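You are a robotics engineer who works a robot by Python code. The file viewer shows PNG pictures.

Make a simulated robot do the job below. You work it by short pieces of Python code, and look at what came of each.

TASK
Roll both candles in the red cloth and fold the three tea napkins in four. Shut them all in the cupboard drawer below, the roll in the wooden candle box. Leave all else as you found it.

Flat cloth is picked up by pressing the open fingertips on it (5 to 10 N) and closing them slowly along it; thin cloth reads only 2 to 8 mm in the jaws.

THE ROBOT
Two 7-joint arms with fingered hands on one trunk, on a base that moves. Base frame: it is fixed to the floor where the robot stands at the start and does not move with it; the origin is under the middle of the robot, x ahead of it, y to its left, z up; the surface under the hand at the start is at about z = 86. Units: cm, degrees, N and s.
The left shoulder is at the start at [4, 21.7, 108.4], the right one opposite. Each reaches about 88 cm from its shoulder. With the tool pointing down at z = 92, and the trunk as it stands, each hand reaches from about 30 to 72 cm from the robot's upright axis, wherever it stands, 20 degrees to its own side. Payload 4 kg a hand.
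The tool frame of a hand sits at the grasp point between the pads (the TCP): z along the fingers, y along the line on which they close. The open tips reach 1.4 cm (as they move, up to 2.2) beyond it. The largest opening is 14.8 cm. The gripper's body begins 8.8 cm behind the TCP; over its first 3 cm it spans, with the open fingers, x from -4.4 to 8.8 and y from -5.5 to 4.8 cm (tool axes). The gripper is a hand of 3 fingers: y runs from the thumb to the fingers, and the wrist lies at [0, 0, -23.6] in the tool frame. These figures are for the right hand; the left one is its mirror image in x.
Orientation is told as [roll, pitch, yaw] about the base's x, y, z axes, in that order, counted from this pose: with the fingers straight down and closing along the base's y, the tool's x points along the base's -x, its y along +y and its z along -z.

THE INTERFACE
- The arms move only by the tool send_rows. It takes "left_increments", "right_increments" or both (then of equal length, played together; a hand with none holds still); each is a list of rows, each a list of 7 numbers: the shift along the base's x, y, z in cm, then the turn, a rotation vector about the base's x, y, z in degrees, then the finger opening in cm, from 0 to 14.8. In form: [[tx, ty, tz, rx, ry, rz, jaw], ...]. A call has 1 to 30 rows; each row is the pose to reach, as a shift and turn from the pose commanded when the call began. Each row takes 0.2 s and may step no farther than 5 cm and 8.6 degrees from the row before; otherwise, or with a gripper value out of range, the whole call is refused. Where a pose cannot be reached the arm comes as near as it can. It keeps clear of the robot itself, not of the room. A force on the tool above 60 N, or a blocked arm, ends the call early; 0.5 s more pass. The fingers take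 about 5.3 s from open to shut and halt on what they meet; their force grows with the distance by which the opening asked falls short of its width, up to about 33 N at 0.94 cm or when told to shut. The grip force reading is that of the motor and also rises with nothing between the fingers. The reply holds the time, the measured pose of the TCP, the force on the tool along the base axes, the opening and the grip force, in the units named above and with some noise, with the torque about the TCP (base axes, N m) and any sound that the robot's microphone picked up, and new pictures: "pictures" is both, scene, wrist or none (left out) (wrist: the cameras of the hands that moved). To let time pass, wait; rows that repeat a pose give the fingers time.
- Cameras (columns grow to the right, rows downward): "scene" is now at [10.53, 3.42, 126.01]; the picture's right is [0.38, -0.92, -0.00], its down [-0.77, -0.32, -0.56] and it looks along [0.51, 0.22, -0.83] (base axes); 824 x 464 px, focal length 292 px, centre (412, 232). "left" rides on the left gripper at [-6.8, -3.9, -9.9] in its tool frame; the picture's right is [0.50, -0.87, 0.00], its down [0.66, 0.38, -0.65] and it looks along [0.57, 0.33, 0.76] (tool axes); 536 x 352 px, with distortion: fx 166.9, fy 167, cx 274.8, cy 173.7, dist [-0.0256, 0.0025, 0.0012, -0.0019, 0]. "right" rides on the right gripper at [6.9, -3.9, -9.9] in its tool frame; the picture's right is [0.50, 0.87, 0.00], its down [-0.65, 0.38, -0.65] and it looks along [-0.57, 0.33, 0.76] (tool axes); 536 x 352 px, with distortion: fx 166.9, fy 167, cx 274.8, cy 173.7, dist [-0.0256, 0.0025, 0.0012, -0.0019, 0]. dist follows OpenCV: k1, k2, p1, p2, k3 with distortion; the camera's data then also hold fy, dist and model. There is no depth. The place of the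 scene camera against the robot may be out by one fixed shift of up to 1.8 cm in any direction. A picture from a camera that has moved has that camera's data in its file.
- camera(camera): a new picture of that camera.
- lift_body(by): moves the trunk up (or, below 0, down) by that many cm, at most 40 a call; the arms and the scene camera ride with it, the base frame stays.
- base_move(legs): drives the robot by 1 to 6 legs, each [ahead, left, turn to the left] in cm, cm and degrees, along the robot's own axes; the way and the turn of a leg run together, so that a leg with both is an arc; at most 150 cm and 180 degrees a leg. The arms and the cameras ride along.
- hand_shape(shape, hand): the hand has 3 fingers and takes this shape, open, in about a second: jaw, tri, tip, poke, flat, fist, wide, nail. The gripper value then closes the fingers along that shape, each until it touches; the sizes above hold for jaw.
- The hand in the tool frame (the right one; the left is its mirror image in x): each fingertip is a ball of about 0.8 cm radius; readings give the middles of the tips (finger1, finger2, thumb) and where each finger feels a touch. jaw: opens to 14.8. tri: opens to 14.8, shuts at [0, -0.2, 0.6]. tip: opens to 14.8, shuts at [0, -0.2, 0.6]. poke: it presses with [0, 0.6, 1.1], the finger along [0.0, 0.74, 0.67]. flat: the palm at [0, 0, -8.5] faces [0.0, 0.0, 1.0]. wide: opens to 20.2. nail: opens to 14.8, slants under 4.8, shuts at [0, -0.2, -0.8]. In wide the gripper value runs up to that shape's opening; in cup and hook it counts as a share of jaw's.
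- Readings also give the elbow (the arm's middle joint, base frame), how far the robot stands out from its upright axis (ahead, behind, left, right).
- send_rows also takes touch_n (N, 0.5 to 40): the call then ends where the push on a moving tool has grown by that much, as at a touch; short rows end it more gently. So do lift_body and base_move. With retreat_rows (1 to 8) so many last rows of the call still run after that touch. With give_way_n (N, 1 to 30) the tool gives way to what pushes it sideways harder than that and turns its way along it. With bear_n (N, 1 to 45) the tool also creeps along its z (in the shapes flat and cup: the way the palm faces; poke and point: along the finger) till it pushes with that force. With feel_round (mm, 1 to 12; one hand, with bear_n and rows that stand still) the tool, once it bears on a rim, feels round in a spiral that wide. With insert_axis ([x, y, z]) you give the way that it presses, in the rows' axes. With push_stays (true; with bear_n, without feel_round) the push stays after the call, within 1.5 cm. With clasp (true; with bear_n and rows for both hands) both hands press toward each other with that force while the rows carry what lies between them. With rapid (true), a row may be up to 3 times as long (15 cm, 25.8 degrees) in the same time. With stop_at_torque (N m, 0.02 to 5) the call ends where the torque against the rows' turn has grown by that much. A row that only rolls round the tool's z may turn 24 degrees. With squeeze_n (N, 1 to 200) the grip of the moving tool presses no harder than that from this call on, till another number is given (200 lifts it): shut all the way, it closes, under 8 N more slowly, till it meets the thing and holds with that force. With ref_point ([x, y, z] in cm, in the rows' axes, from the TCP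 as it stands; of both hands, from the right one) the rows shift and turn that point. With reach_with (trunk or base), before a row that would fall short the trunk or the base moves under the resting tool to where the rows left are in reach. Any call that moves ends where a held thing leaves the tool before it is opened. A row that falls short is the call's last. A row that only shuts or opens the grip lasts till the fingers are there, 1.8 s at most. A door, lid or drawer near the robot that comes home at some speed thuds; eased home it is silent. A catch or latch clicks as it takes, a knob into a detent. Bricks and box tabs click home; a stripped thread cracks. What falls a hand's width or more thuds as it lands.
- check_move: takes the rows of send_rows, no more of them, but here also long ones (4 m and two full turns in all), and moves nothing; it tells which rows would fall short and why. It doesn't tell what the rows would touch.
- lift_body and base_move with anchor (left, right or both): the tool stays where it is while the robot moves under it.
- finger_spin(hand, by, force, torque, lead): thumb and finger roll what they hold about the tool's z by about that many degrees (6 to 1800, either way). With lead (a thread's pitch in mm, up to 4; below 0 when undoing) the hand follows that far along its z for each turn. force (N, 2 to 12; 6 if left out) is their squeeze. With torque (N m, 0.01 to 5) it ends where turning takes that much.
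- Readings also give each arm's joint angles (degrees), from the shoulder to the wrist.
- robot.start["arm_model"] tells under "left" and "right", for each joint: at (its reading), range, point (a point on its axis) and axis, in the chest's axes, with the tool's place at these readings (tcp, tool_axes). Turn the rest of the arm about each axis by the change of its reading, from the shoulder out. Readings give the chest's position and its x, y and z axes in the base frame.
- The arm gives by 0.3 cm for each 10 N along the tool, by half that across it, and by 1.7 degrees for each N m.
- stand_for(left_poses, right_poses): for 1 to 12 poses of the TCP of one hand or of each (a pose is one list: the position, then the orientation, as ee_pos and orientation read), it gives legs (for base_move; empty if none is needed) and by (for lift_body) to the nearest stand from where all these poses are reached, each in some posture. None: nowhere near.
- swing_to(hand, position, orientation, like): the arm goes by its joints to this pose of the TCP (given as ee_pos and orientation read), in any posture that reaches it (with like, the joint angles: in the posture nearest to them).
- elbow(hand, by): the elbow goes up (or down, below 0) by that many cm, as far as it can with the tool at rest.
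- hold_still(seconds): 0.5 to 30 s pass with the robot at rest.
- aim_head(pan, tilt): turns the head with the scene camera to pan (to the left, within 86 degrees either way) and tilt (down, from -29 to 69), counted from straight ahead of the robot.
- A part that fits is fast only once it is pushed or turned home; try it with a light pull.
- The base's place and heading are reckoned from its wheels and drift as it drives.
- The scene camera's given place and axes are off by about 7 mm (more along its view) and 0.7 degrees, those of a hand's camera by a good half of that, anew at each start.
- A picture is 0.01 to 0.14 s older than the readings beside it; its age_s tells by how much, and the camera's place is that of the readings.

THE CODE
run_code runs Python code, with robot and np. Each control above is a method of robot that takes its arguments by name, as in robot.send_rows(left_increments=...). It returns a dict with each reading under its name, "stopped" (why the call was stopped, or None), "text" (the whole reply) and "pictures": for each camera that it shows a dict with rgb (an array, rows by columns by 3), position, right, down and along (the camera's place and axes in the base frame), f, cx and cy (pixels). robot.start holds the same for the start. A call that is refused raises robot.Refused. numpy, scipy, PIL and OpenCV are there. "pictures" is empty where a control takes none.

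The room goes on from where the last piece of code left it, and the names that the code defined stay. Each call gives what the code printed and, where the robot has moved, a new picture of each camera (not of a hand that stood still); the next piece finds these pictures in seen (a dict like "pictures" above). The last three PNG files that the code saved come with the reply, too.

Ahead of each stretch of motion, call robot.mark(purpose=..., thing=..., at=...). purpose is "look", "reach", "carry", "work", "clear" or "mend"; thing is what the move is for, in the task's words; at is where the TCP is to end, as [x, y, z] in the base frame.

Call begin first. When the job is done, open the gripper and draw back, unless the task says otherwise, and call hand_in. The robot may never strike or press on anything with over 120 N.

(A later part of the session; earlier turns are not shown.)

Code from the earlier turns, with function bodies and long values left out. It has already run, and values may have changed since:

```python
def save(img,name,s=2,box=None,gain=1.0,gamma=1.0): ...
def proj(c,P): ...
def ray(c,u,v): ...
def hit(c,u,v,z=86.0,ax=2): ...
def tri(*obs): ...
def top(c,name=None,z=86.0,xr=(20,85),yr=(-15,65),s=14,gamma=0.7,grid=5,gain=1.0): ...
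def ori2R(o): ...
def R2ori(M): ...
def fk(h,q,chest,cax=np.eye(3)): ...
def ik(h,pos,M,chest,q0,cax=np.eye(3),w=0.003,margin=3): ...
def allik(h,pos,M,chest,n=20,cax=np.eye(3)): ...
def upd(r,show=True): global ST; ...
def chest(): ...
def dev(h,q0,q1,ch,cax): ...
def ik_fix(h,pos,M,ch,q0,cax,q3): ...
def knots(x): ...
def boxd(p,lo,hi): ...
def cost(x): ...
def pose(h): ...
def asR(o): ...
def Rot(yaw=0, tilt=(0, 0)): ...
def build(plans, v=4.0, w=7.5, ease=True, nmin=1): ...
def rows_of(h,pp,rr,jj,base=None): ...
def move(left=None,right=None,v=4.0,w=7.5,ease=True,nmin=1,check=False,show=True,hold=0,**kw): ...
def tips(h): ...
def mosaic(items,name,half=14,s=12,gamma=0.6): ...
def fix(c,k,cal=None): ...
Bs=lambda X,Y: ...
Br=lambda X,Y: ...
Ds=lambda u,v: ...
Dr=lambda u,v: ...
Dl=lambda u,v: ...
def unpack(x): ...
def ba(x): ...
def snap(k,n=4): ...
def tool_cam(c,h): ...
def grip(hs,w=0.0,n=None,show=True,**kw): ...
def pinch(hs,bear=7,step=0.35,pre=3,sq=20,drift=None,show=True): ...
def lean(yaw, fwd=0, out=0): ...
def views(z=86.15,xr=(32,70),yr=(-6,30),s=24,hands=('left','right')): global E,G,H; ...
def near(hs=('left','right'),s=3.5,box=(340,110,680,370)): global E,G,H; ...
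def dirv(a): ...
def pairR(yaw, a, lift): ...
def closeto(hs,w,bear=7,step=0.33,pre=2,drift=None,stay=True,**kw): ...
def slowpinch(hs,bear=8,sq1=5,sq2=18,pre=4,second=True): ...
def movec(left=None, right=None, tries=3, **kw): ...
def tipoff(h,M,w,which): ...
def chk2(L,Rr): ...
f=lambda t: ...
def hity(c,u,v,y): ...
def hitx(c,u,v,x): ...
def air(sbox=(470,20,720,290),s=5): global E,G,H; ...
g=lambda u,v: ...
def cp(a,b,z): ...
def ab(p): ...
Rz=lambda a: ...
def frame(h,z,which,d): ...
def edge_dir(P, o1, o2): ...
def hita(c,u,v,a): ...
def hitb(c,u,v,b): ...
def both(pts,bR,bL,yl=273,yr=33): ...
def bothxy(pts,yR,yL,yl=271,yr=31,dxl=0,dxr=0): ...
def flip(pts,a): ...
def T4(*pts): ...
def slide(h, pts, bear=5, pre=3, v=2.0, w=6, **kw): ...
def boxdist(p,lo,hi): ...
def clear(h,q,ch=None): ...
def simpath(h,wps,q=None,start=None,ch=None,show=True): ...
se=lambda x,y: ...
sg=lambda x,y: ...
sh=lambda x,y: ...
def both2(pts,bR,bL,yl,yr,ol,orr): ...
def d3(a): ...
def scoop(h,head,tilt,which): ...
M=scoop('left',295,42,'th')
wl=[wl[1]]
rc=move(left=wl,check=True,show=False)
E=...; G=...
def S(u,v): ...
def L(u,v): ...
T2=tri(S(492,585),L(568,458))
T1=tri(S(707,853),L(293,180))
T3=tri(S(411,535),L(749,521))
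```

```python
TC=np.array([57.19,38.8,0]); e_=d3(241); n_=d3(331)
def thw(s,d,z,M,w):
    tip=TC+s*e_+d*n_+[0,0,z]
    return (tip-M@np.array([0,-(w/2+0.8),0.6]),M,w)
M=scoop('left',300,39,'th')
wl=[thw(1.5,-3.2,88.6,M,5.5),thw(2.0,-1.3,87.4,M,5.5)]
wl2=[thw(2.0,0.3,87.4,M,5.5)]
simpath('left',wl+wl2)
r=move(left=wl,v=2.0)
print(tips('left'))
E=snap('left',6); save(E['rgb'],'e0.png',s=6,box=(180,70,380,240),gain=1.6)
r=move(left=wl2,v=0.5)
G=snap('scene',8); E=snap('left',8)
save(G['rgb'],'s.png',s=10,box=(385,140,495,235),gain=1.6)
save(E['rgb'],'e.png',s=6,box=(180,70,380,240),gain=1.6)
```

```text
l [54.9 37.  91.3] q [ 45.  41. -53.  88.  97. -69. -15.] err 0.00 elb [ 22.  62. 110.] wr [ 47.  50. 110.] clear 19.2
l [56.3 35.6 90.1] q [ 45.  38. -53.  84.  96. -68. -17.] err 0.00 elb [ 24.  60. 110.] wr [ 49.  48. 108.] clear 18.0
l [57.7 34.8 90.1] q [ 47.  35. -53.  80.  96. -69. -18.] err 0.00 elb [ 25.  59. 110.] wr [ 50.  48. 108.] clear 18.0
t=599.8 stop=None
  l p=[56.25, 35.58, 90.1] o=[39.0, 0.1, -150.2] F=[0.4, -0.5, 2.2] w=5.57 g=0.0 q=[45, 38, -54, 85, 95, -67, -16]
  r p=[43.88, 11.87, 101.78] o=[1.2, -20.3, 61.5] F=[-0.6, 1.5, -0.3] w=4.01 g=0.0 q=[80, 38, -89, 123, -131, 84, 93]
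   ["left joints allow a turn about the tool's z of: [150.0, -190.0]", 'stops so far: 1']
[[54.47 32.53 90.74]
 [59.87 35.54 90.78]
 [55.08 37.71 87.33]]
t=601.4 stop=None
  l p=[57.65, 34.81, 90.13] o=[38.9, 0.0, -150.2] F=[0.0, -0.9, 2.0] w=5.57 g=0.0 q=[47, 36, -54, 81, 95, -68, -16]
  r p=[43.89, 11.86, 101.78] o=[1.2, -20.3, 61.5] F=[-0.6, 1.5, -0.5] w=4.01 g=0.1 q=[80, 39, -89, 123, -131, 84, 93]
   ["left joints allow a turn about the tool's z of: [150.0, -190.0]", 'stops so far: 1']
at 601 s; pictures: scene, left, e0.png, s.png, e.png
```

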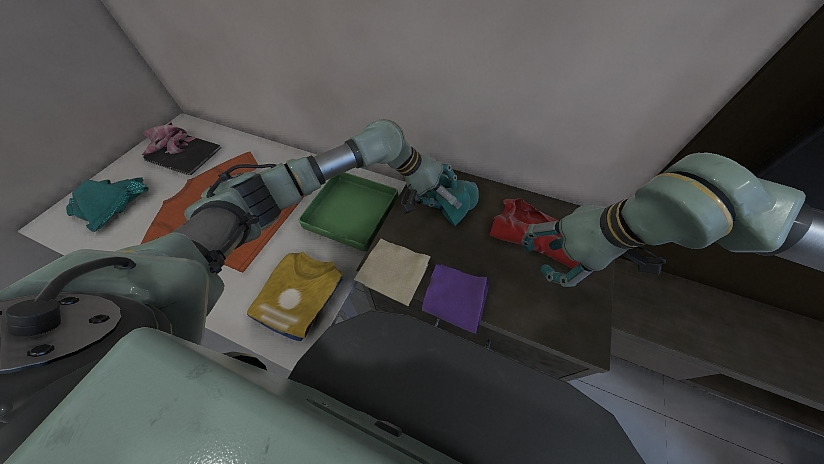

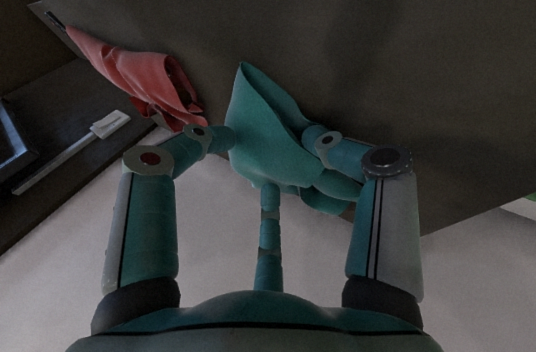

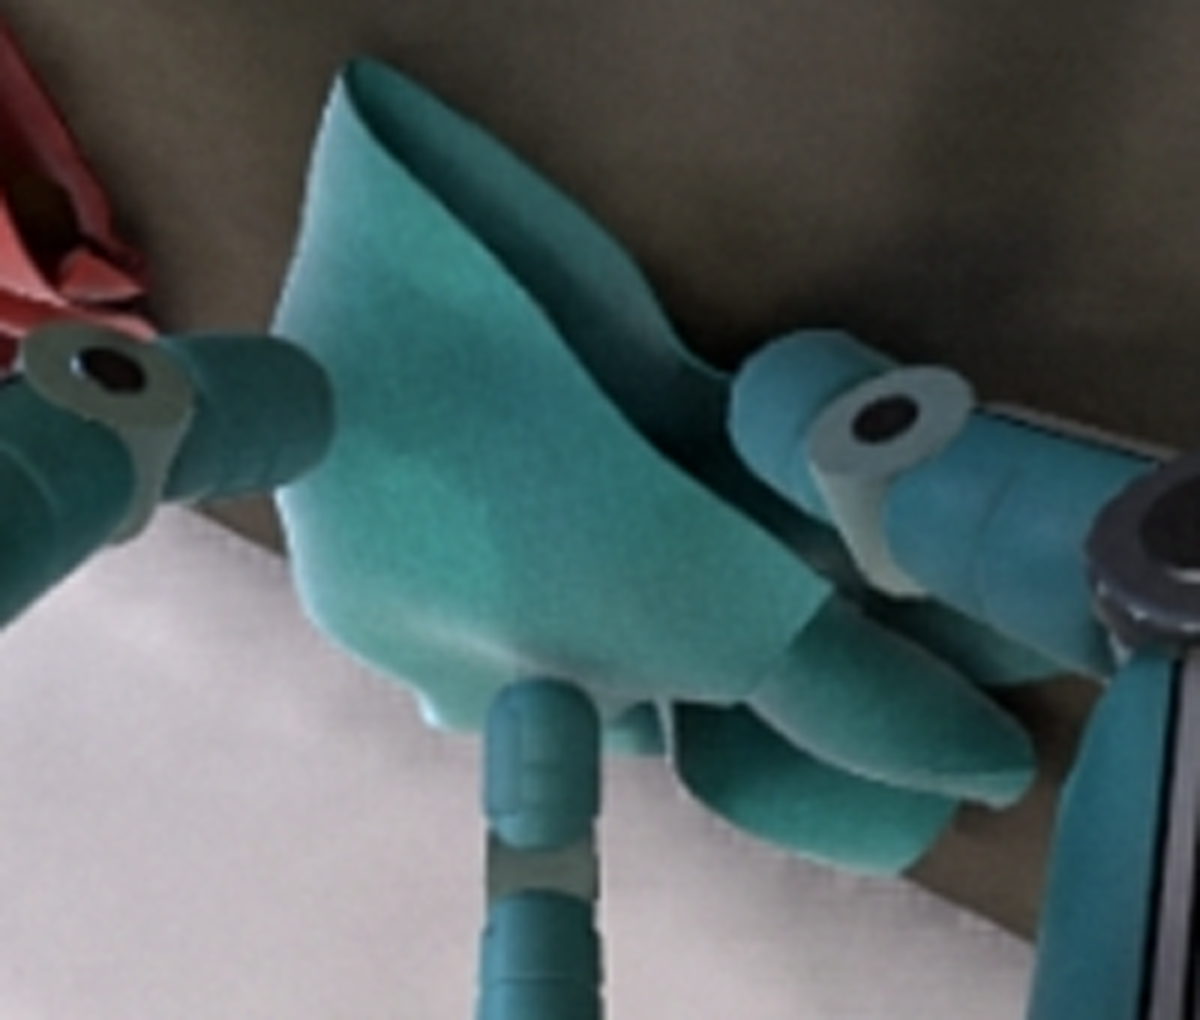

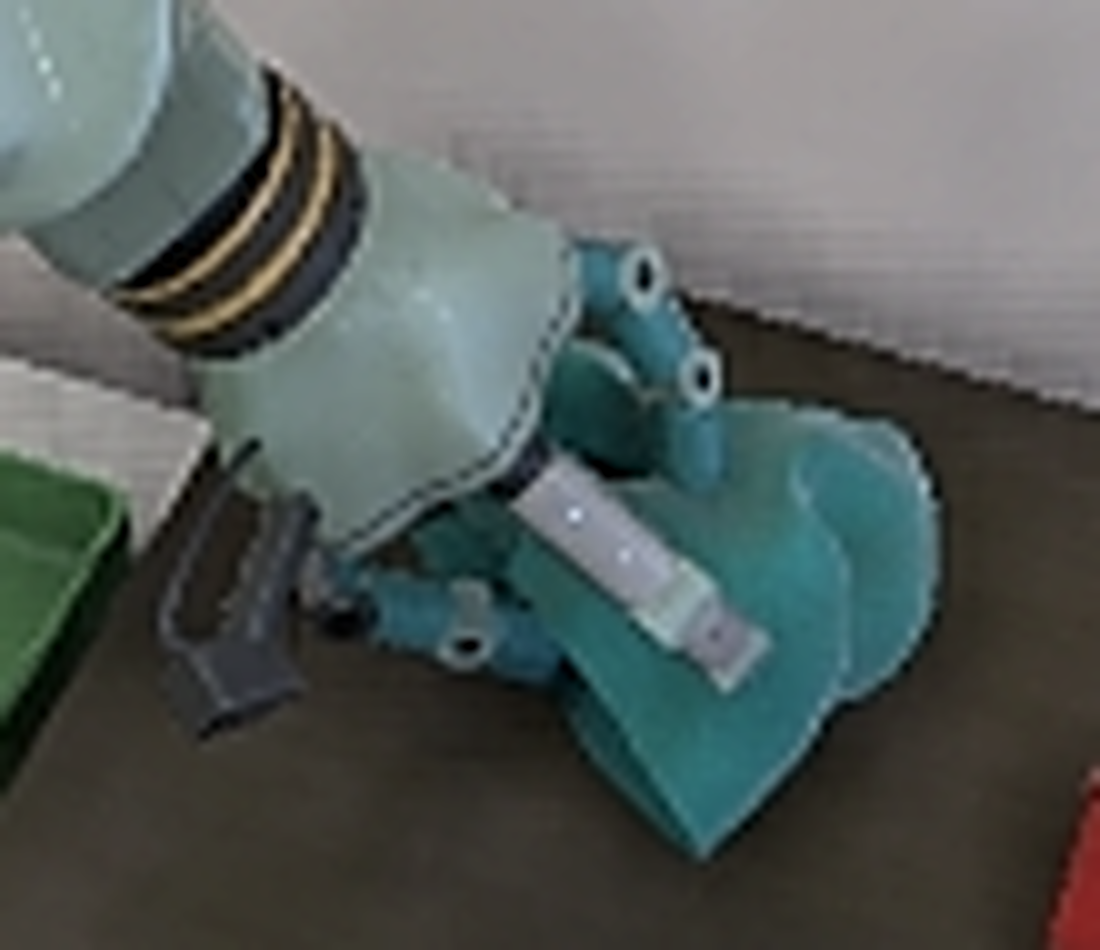

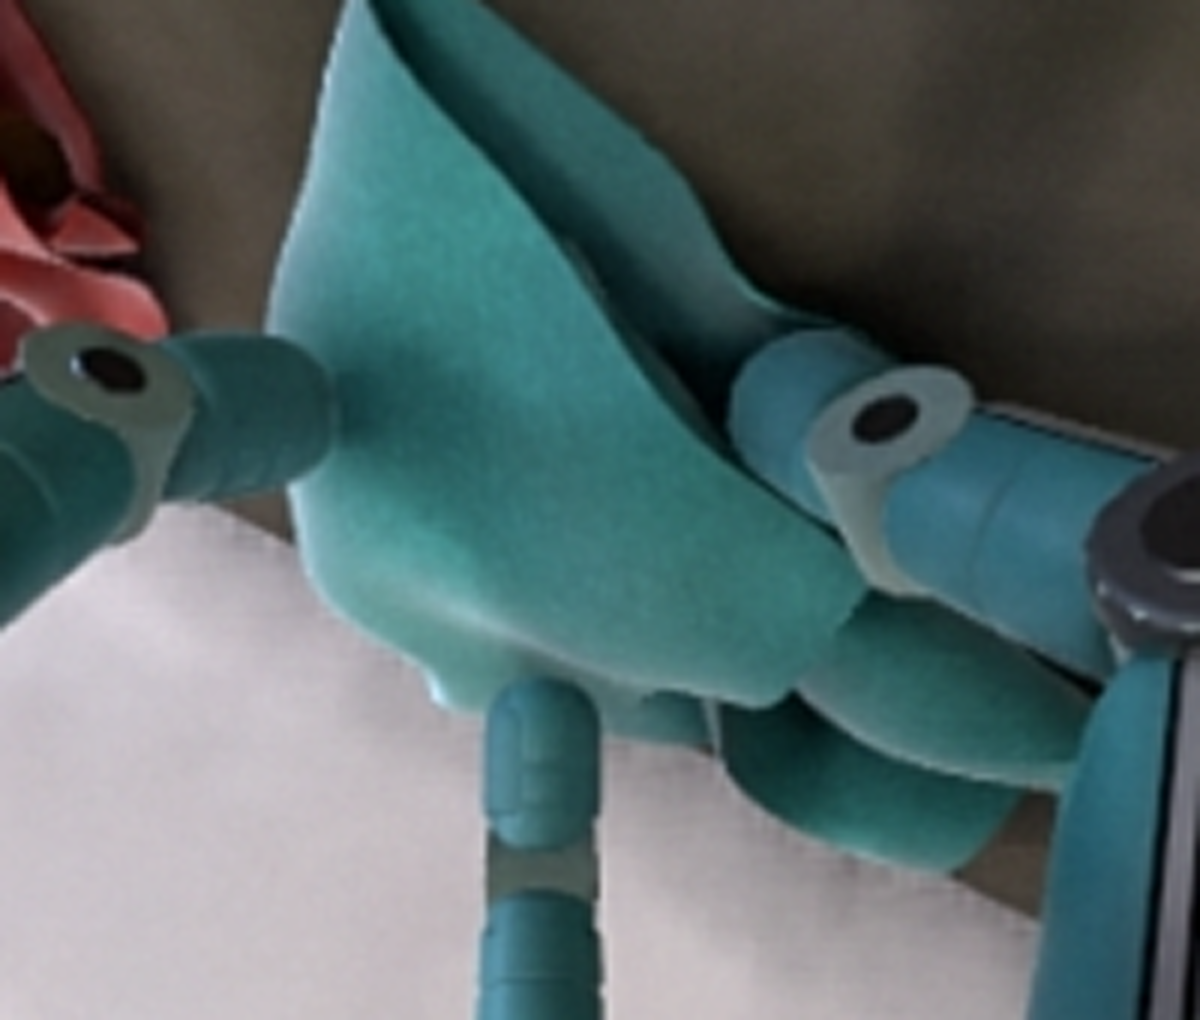

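```python
def L(u,v): return (E,180+u/6,70+v/6)
print(tips('left'))
T2=tri(S(508,572),L(870,585)); print(T2)
for l in [(800,515),(730,455),(660,385),(600,300),(500,175)]:
    best=min([(tri(S(508+t*194,572+t*283),L(*l))[1][0],t) for t in np.linspace(0,1,101)])
    t=best[1]; P=tri(S(508+t*194,572+t*283),L(*l))[0]; print(l,round(t,2),P,'s,d',(P-TC)@e_,(P-TC)@n_)
save(G['rgb'],'s.png',s=20,box=(420,180,470,230),gain=2.2)
```

```text
[[55.87 31.75 90.77]
 [61.27 34.77 90.8 ]
 [56.48 36.94 87.36]]
(array([57.69, 38.55, 88.29]), array([0.04, 0.04]))
(800, 515) 0.11 [56.9  37.58 88.34] s,d 1.2076308325814993 0.3378280216301064
(730, 455) 0.21 [56.14 36.7  88.5 ] s,d 2.345751486251379 0.09974951002094158
(660, 385) 0.32 [55.45 35.81 88.5 ] s,d 3.458681663575413 -0.07225752588599943
(600, 300) 0.45 [54.91 34.84 88.15] s,d 4.568859974433651 -0.07428683610233257
(500, 175) 0.64 [53.99 33.41 87.81] s,d 6.26559100626962 -0.18565920971830668
at 601 s; pictures: s.png
```

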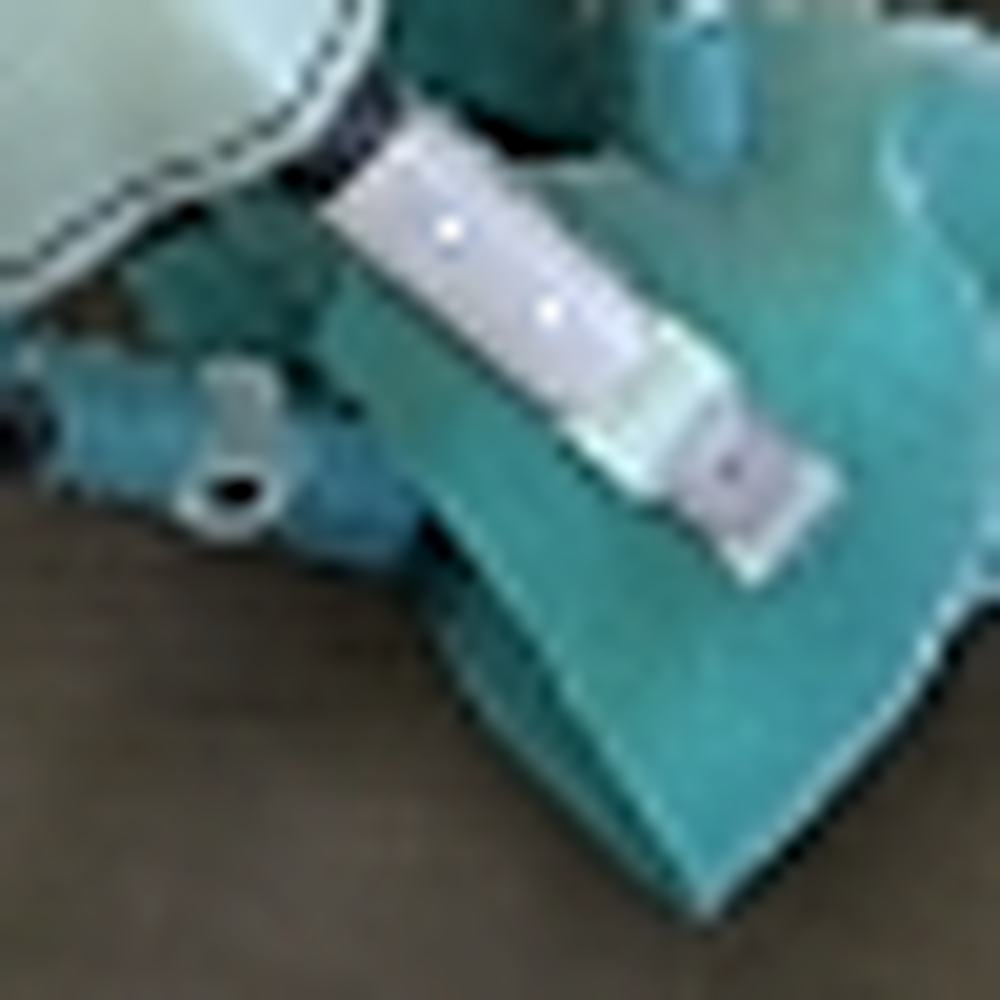

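```python
wl=[thw(2.0,1.0,87.65,M,5.5),thw(1.9,1.6,88.3,M,5.5),thw(1.7,2.0,88.9,scoop('left',296,42,'th'),5.5)]
r=move(left=wl,v=0.45)
print(tips('left'))
G=snap('scene',8); E=snap('left',8)
save(G['rgb'],'s.png',s=10,box=(385,140,495,235),gain=1.8)
save(E['rgb'],'e.png',s=6,box=(180,70,380,240),gain=1.6)
```

```text
t=603.2 stop=None
  l p=[59.11, 34.33, 91.72] o=[42.0, -0.3, -153.5] F=[0.0, -1.1, 2.1] w=5.57 g=0.2 q=[48, 34, -52, 76, 102, -69, -24]
  r p=[43.9, 11.86, 101.77] o=[1.2, -20.3, 61.5] F=[-0.7, 1.4, -0.8] w=4.01 g=0.0 q=[80, 39, -89, 123, -131, 84, 93]
   ["left joints allow a turn about the tool's z of: [140.0, -240.0]", 'stops so far: 1']
[[57.15 31.42 92.47]
 [62.71 34.12 92.47]
 [58.12 36.38 88.82]]
at 603 s; pictures: scene, left, s.png, e.png
```

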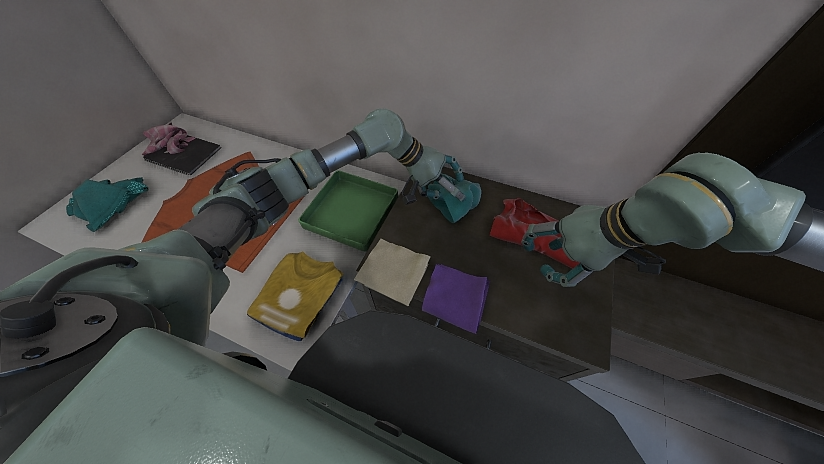

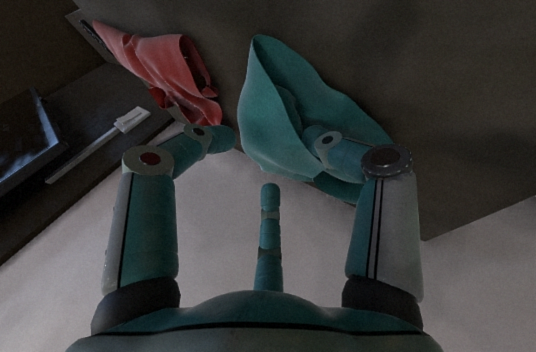

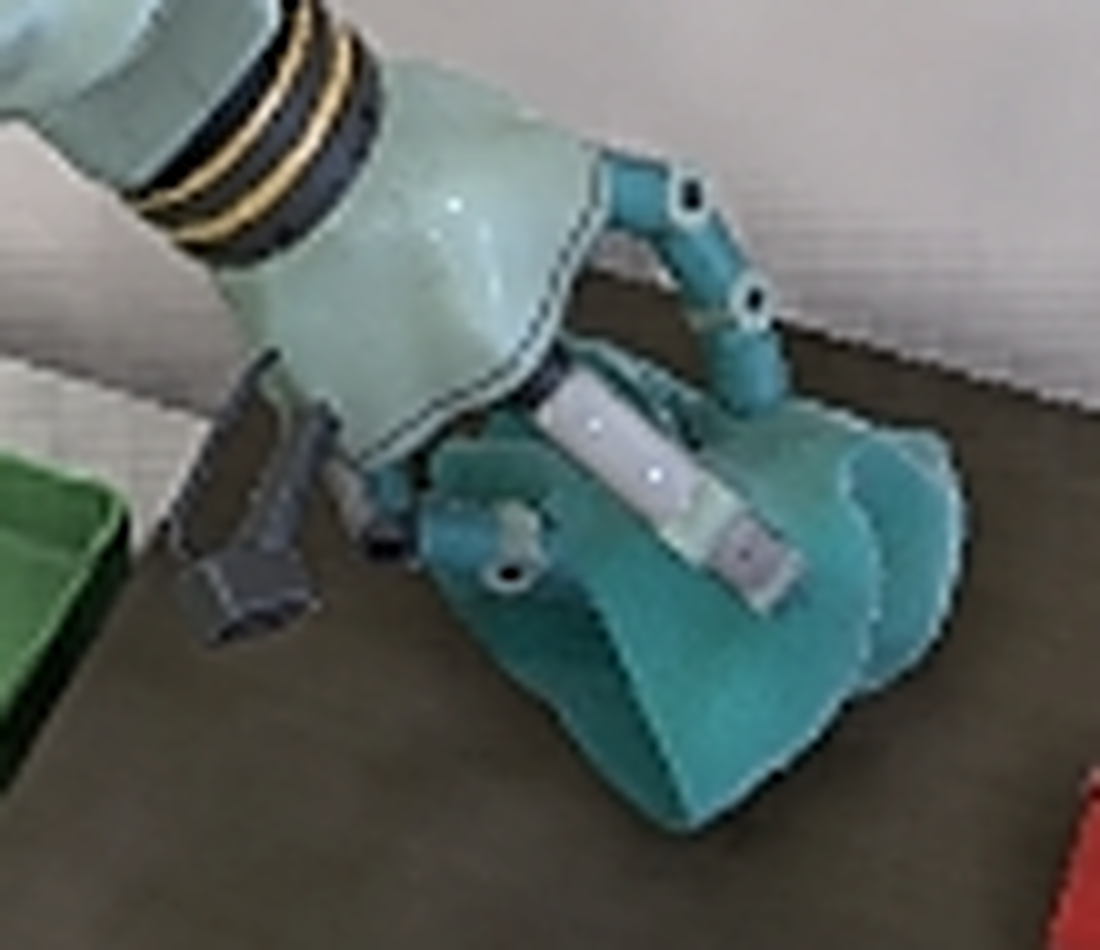

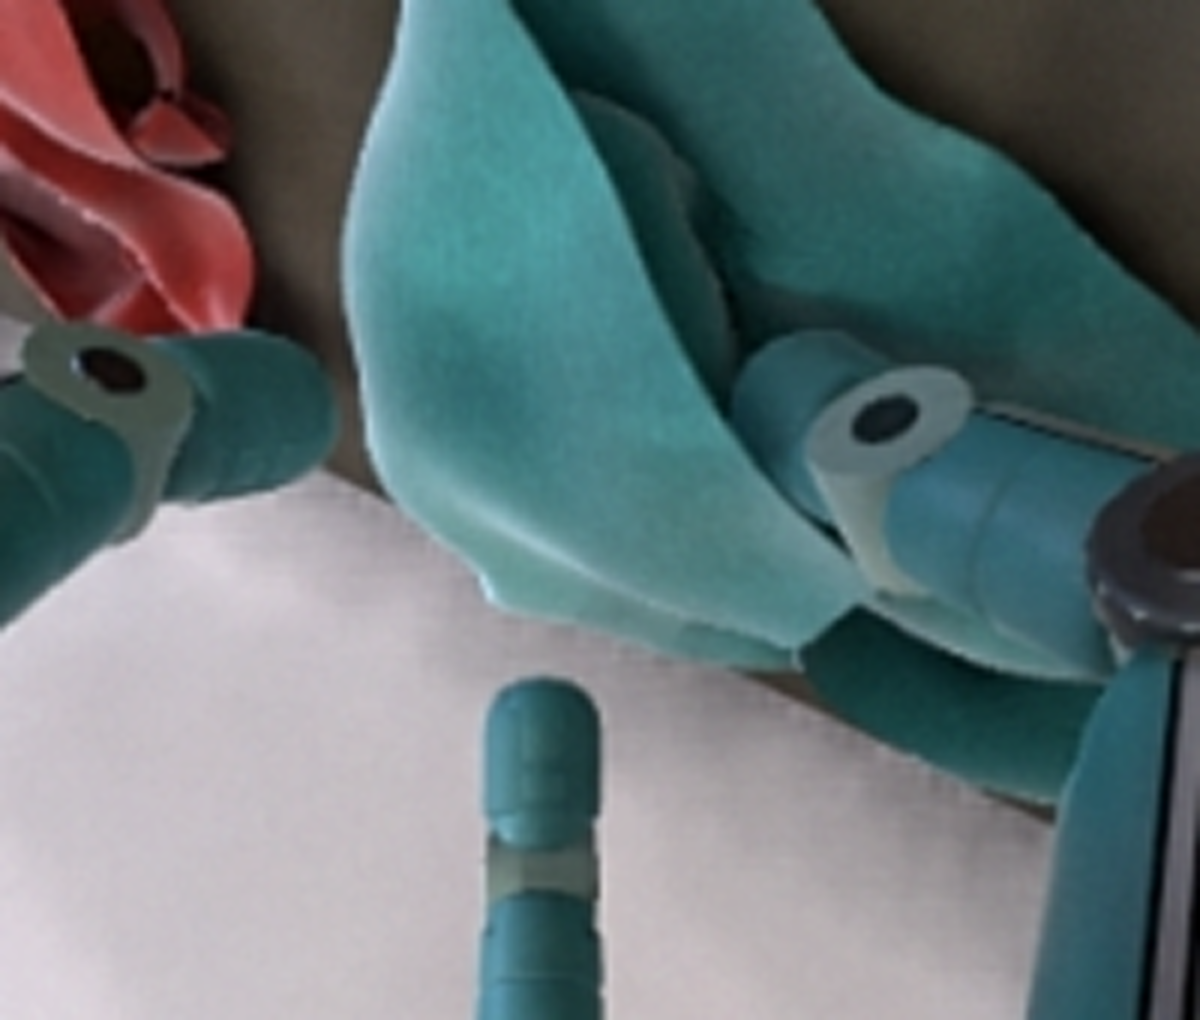

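```python
save(G['rgb'],'s.png',s=20,box=(420,175,470,225),gain=2.2)
tp=tips('left')[2]
pts_s=[(555,485),(565,540),(600,600),(640,700),(690,820)]
for l in [(862,600),(800,520),(740,435),(680,340),(620,200),(560,85)]:
    res=[]
    for i in range(4):
        for t in np.linspace(0,1,30):
            s=np.array(pts_s[i])*(1-t)+np.array(pts_s[i+1])*t
            P,er=tri(S(*s),L(*l)); res.append((er[0],i+t,P))
    er,t,P=min(res,key=lambda x:x[0]); print(l,round(t,2),round(er,2),P,'rel thumb s,d,z',((P-tp)@e_).round(2),((P-tp)@n_).round(2),(P-tp)[2].round(2))
```

```text
(862, 600) 0.1 0.01 [59.34 38.02 90.01] rel thumb s,d,z -2.03 0.27 1.19
(800, 520) 0.83 0.01 [58.02 37.26 90.21] rel thumb s,d,z -0.72 -0.51 1.39
(740, 435) 1.45 0.0 [57.23 36.41 90.05] rel thumb s,d,z 0.41 -0.79 1.23
(680, 340) 2.07 0.0 [56.54 35.48 89.71] rel thumb s,d,z 1.55 -0.95 0.89
(620, 200) 2.66 0.01 [55.58 34.36 89.03] rel thumb s,d,z 3.0 -1.24 0.21
(560, 85) 3.1 0.01 [54.72 33.44 88.63] rel thumb s,d,z 4.22 -1.55 -0.19
at 603 s; pictures: s.png
```

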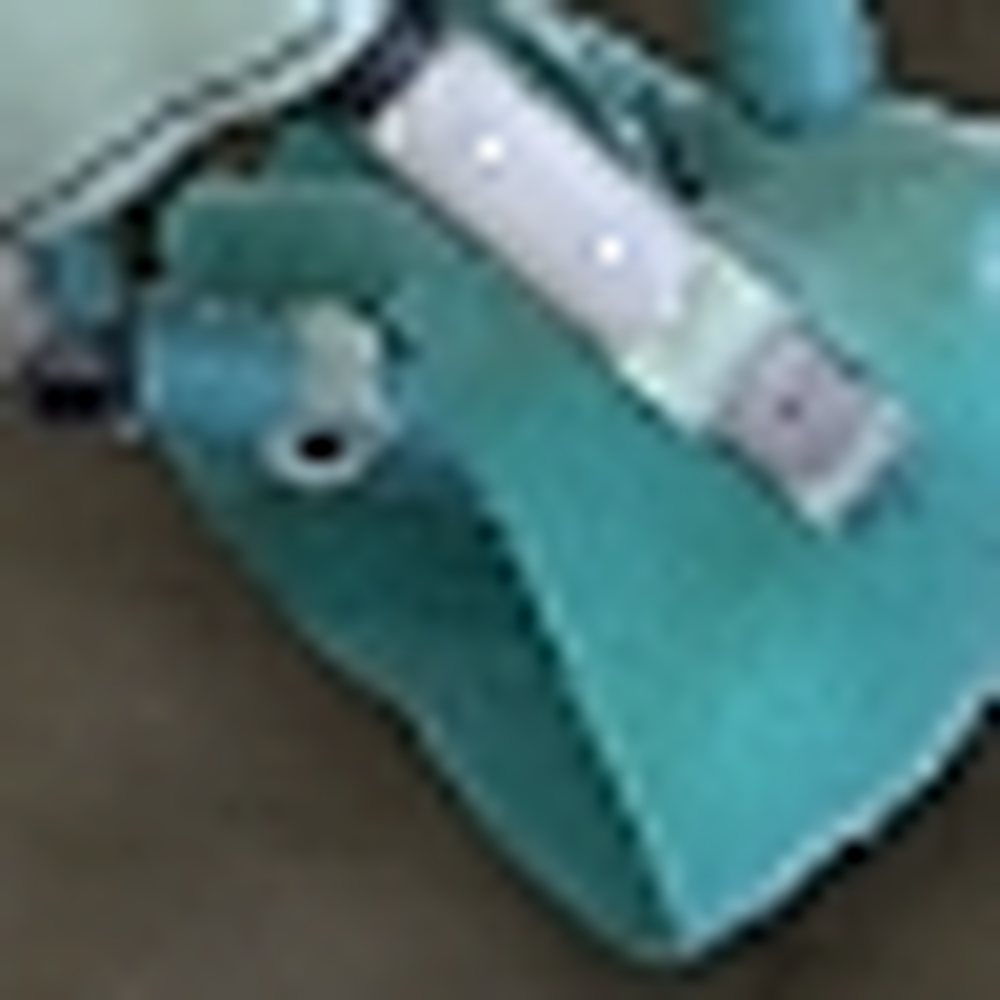

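```python
def thp(tip,M,w): return (np.array(tip)-M@np.array([0,-(w/2+0.8),0.6]),M,w)
M2=scoop('left',286,42,'th'); M3=scoop('left',283,42,'th')
wl=[thp(tp+[0.45,-0.1,0.3],M2,4.2),thp(tp+[0.9,-0.3,0.6],M3,2.8),thp(tp+[1.2,-0.5,0.85],M3,1.5)]
robot.mark(purpose='reach',thing='teal tea napkin (corner)',at=list(wl[-1][0]))
r=move(left=wl,v=0.3,w=3,ease=False)
E=snap('left',4); save(E['rgb'],'e0.png',s=6,box=(180,70,380,240),gain=1.6)
r=grip('left',0,squeeze_n=16)
G=snap('scene',8); E=snap('left',8)
save(G['rgb'],'s.png',s=10,box=(385,140,495,235),gain=1.8)
save(E['rgb'],'e.png',s=6,box=(180,70,380,240),gain=1.6)
```

```text
t=605.4 stop=None
  l p=[59.51, 35.15, 91.19] o=[42.3, 0.4, -167.4] F=[-0.6, -1.5, 2.1] w=1.51 g=9.3 q=[52, 29, -50, 61, 115, -82, -44]
  r p=[43.9, 11.85, 101.77] o=[1.2, -20.3, 61.5] F=[-0.8, 1.5, -0.8] w=4.01 g=0.1 q=[80, 39, -89, 123, -131, 84, 93]
   ["left joints allow a turn about the tool's z of: [130.0, -240.0]", 'stops so far: 1']
t=607.5 stop=None
  l p=[59.5, 35.15, 91.18] o=[42.3, 0.4, -167.4] F=[-0.2, -1.4, 2.0] w=0.86 g=15.8 q=[52, 29, -50, 61, 115, -82, -44]
  r p=[43.9, 11.85, 101.77] o=[1.2, -20.3, 61.5] F=[-0.8, 1.5, -0.3] w=4.01 g=0.0 q=[80, 39, -89, 123, -131, 84, 93]
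at 608 s; pictures: scene, left, e0.png, s.png, e.png
```

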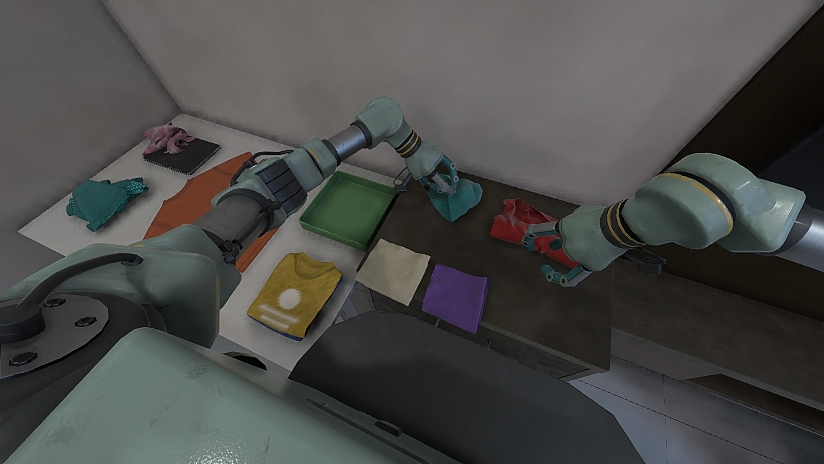

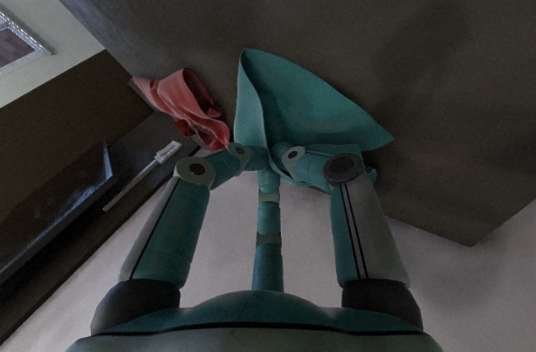

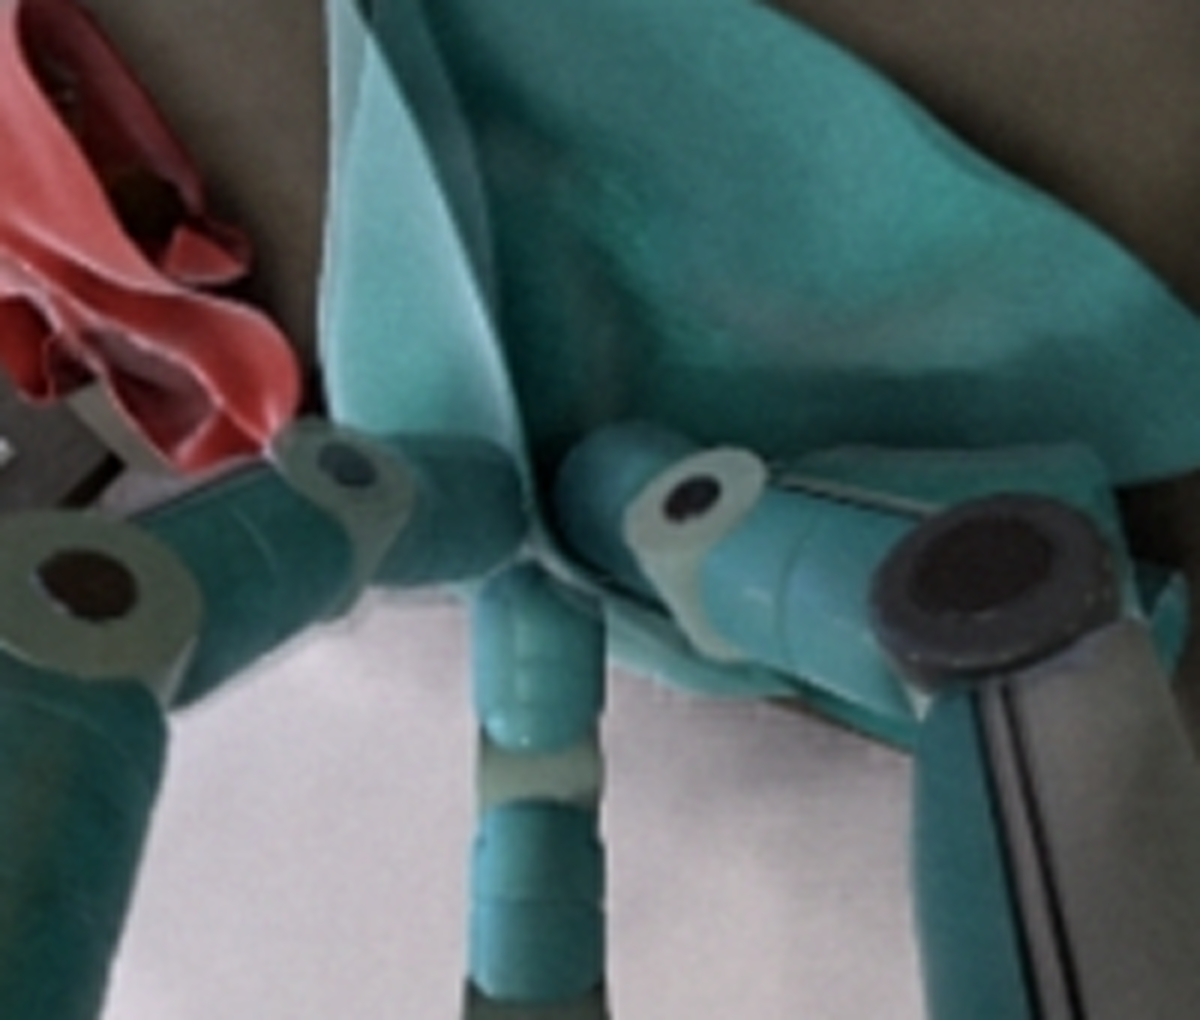

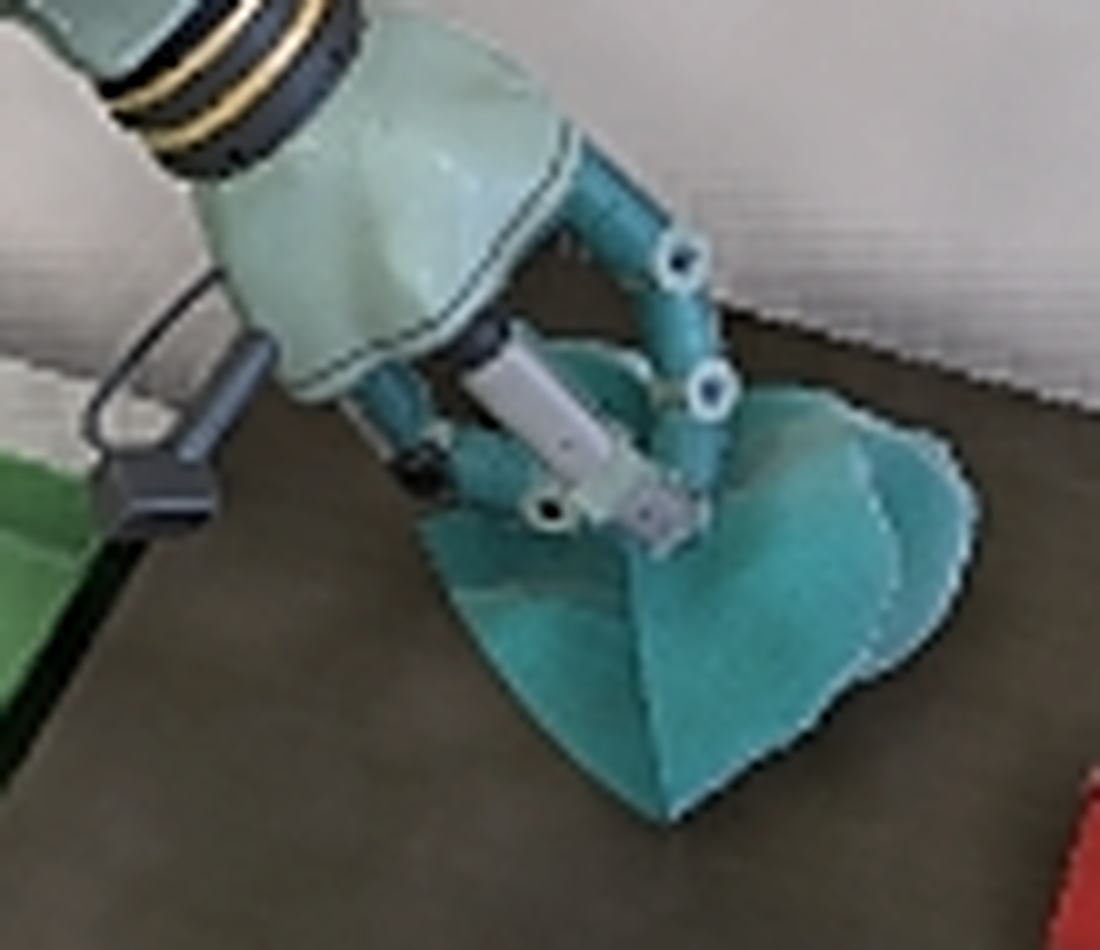

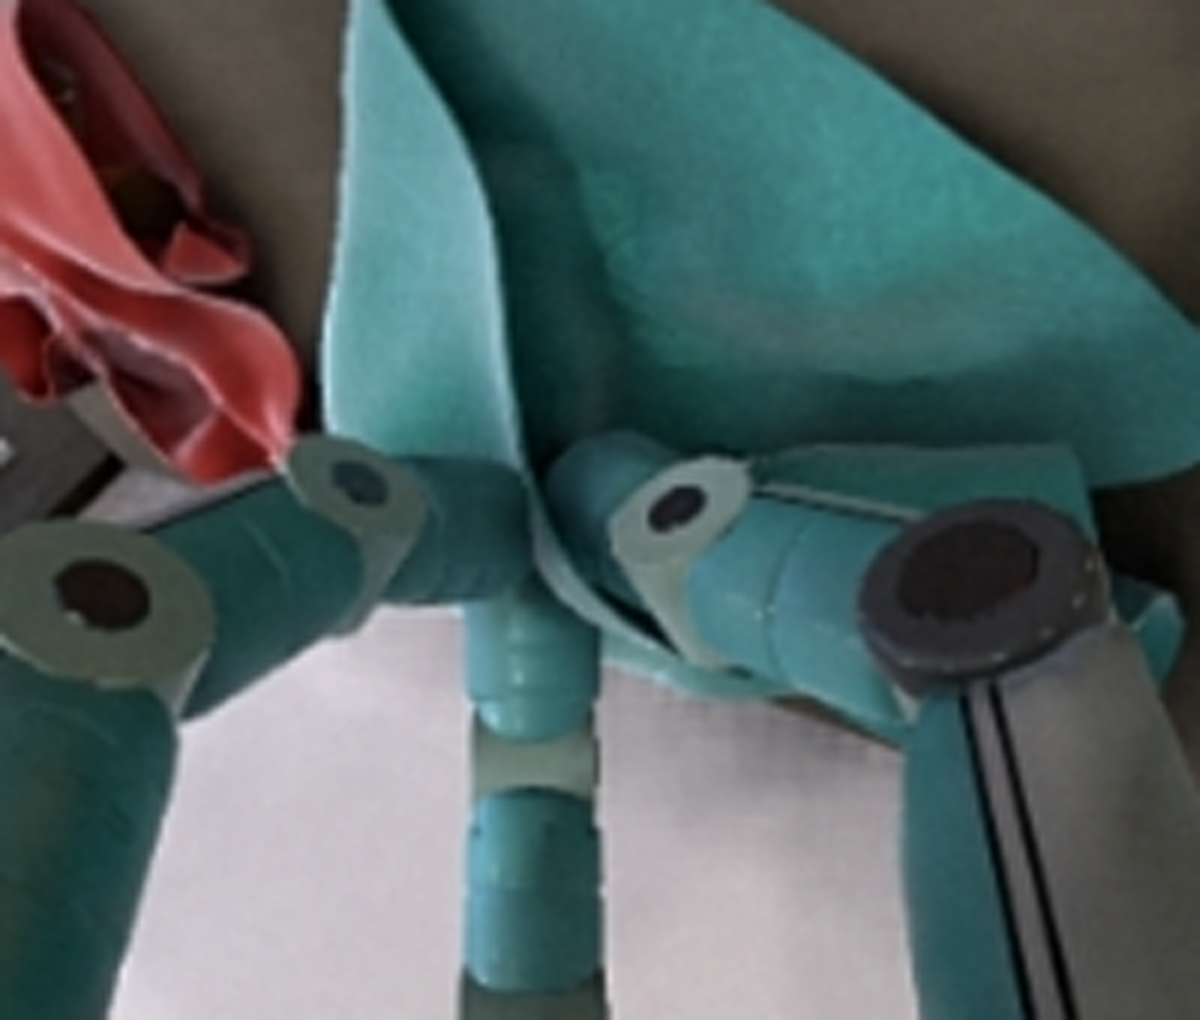

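```python
wl=[(np.array([59,35,100.]),scoop('left',290,30,'th'),0),(np.array([56,34,111.]),lean(225,3,12),0),(np.array([51,30,120.]),lean(255,0,3),0),(np.array([46,25,121.]),lean(273,0,0),0)]
wr=[(np.array([43,9,102.]),lean(55,10,-28),3.6),(np.array([42,6,102.]),lean(48,10,-40),3.6),(np.array([41,3,102.]),lean(40,10,-52),3.6),(np.array([40,2,102.]),lean(33,10,-60),3.6)]
simpath('left',wl); simpath('right',wr)
rc=move(left=wl,right=wr,check=True,show=False,v=2.5); print(rc['text'][:200])
if 'every row' in rc['text']:
    robot.mark(purpose='carry',thing='teal tea napkin (shake out by a corner)',at=[46,25,121])
    r=move(left=wl,right=wr,v=2.5)
    air()
```

```text
l [ 59.  35. 100.] q [ 64.  34. -60.  78. 111. -90. -12.] err 0.00 elb [ 30.  59. 117.] wr [ 55.  46. 120.] clear 22.2
l [ 56.  34. 111.] q [  88.   31.  -78.   83.  127. -109.   37.] err 0.00 elb [ 34.  57. 129.] wr [ 55.  39. 134.] clear 32.9
l [ 51.  30. 120.] q [ 109.   25.  -94.   87.  145. -112.   80.] err 0.00 elb [ 34.  53. 140.] wr [ 51.  31. 144.] clear 44.9
l [ 46.  25. 121.] q [ 117.   20. -101.   95.  148. -105.  105.] err 0.00 elb [ 33.  50. 145.] wr [ 46.  25. 145.] clear 51.3
r [ 43.   9. 102.] q [  74.   50.  -83.  125. -124.   73.   91.] err 0.00 elb [ 32. -29. 123.] wr [ 40.  -2. 122.] clear 31.6
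r [ 42.   6. 102.] q [  64.   60.  -77.  124. -108.   58.   84.] err 0.00 elb [ 26. -34. 121.] wr [ 40.  -9. 120.] clear 29.5
r [ 41.   3. 102.] q [ 54.  67. -71. 119. -84.  49.  67.] err 0.00 elb [ 21. -36. 120.] wr [ 40. -16. 116.] clear 27.1
r [ 40.   2. 102.] q [ 46.  69. -67. 115. -68.  48.  56.] err 0.00 elb [ 19. -37. 120.] wr [ 39. -18. 114.] clear 25.5
17 rows: every row is in reach
left fingertips at the last pose, as now bent (base frame): [[46.5, 24.6, 120.6], [46.3, 25.6, 120.7], [45.0, 25.0, 120.5]]
right fingertips at the last pose, as now bent (base frame): [[37.2, 2.4, 101.3], [40.9, 3.8, 104.0], [41.8, 1.5, 99.9]]
every row is in reach
left fingertips at the last pose, as now bent (base frame): [[46.5, 24.6, 120.6], [46.3, 25.6, 120.7], [45.0, 25.0, 120.5]]
right fingertips at the last pose, as now bent (base f
t=612.5 stop=None
  l p=[46.02, 25.03, 121.0] o=[-0.3, 0.0, -86.9] F=[-0.4, -0.7, 1.0] w=0.86 g=16.2 q=[117, 19, -100, 95, 148, -104, 105]
  r p=[39.93, 1.99, 101.97] o=[53.2, -34.9, 20.5] F=[-1.9, 1.3, -2.0] w=3.53 g=0.0 q=[47, 70, -68, 116, -66, 46, 57]
   ["left joints allow a turn about the tool's z of: [320.0, -100.0]", "right joints allow a turn about the tool's z of: [120.0, -230.0]", 'stops so far: 1']
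at 613 s; pictures: scene, right, left, s.png, r.png, e.png
```

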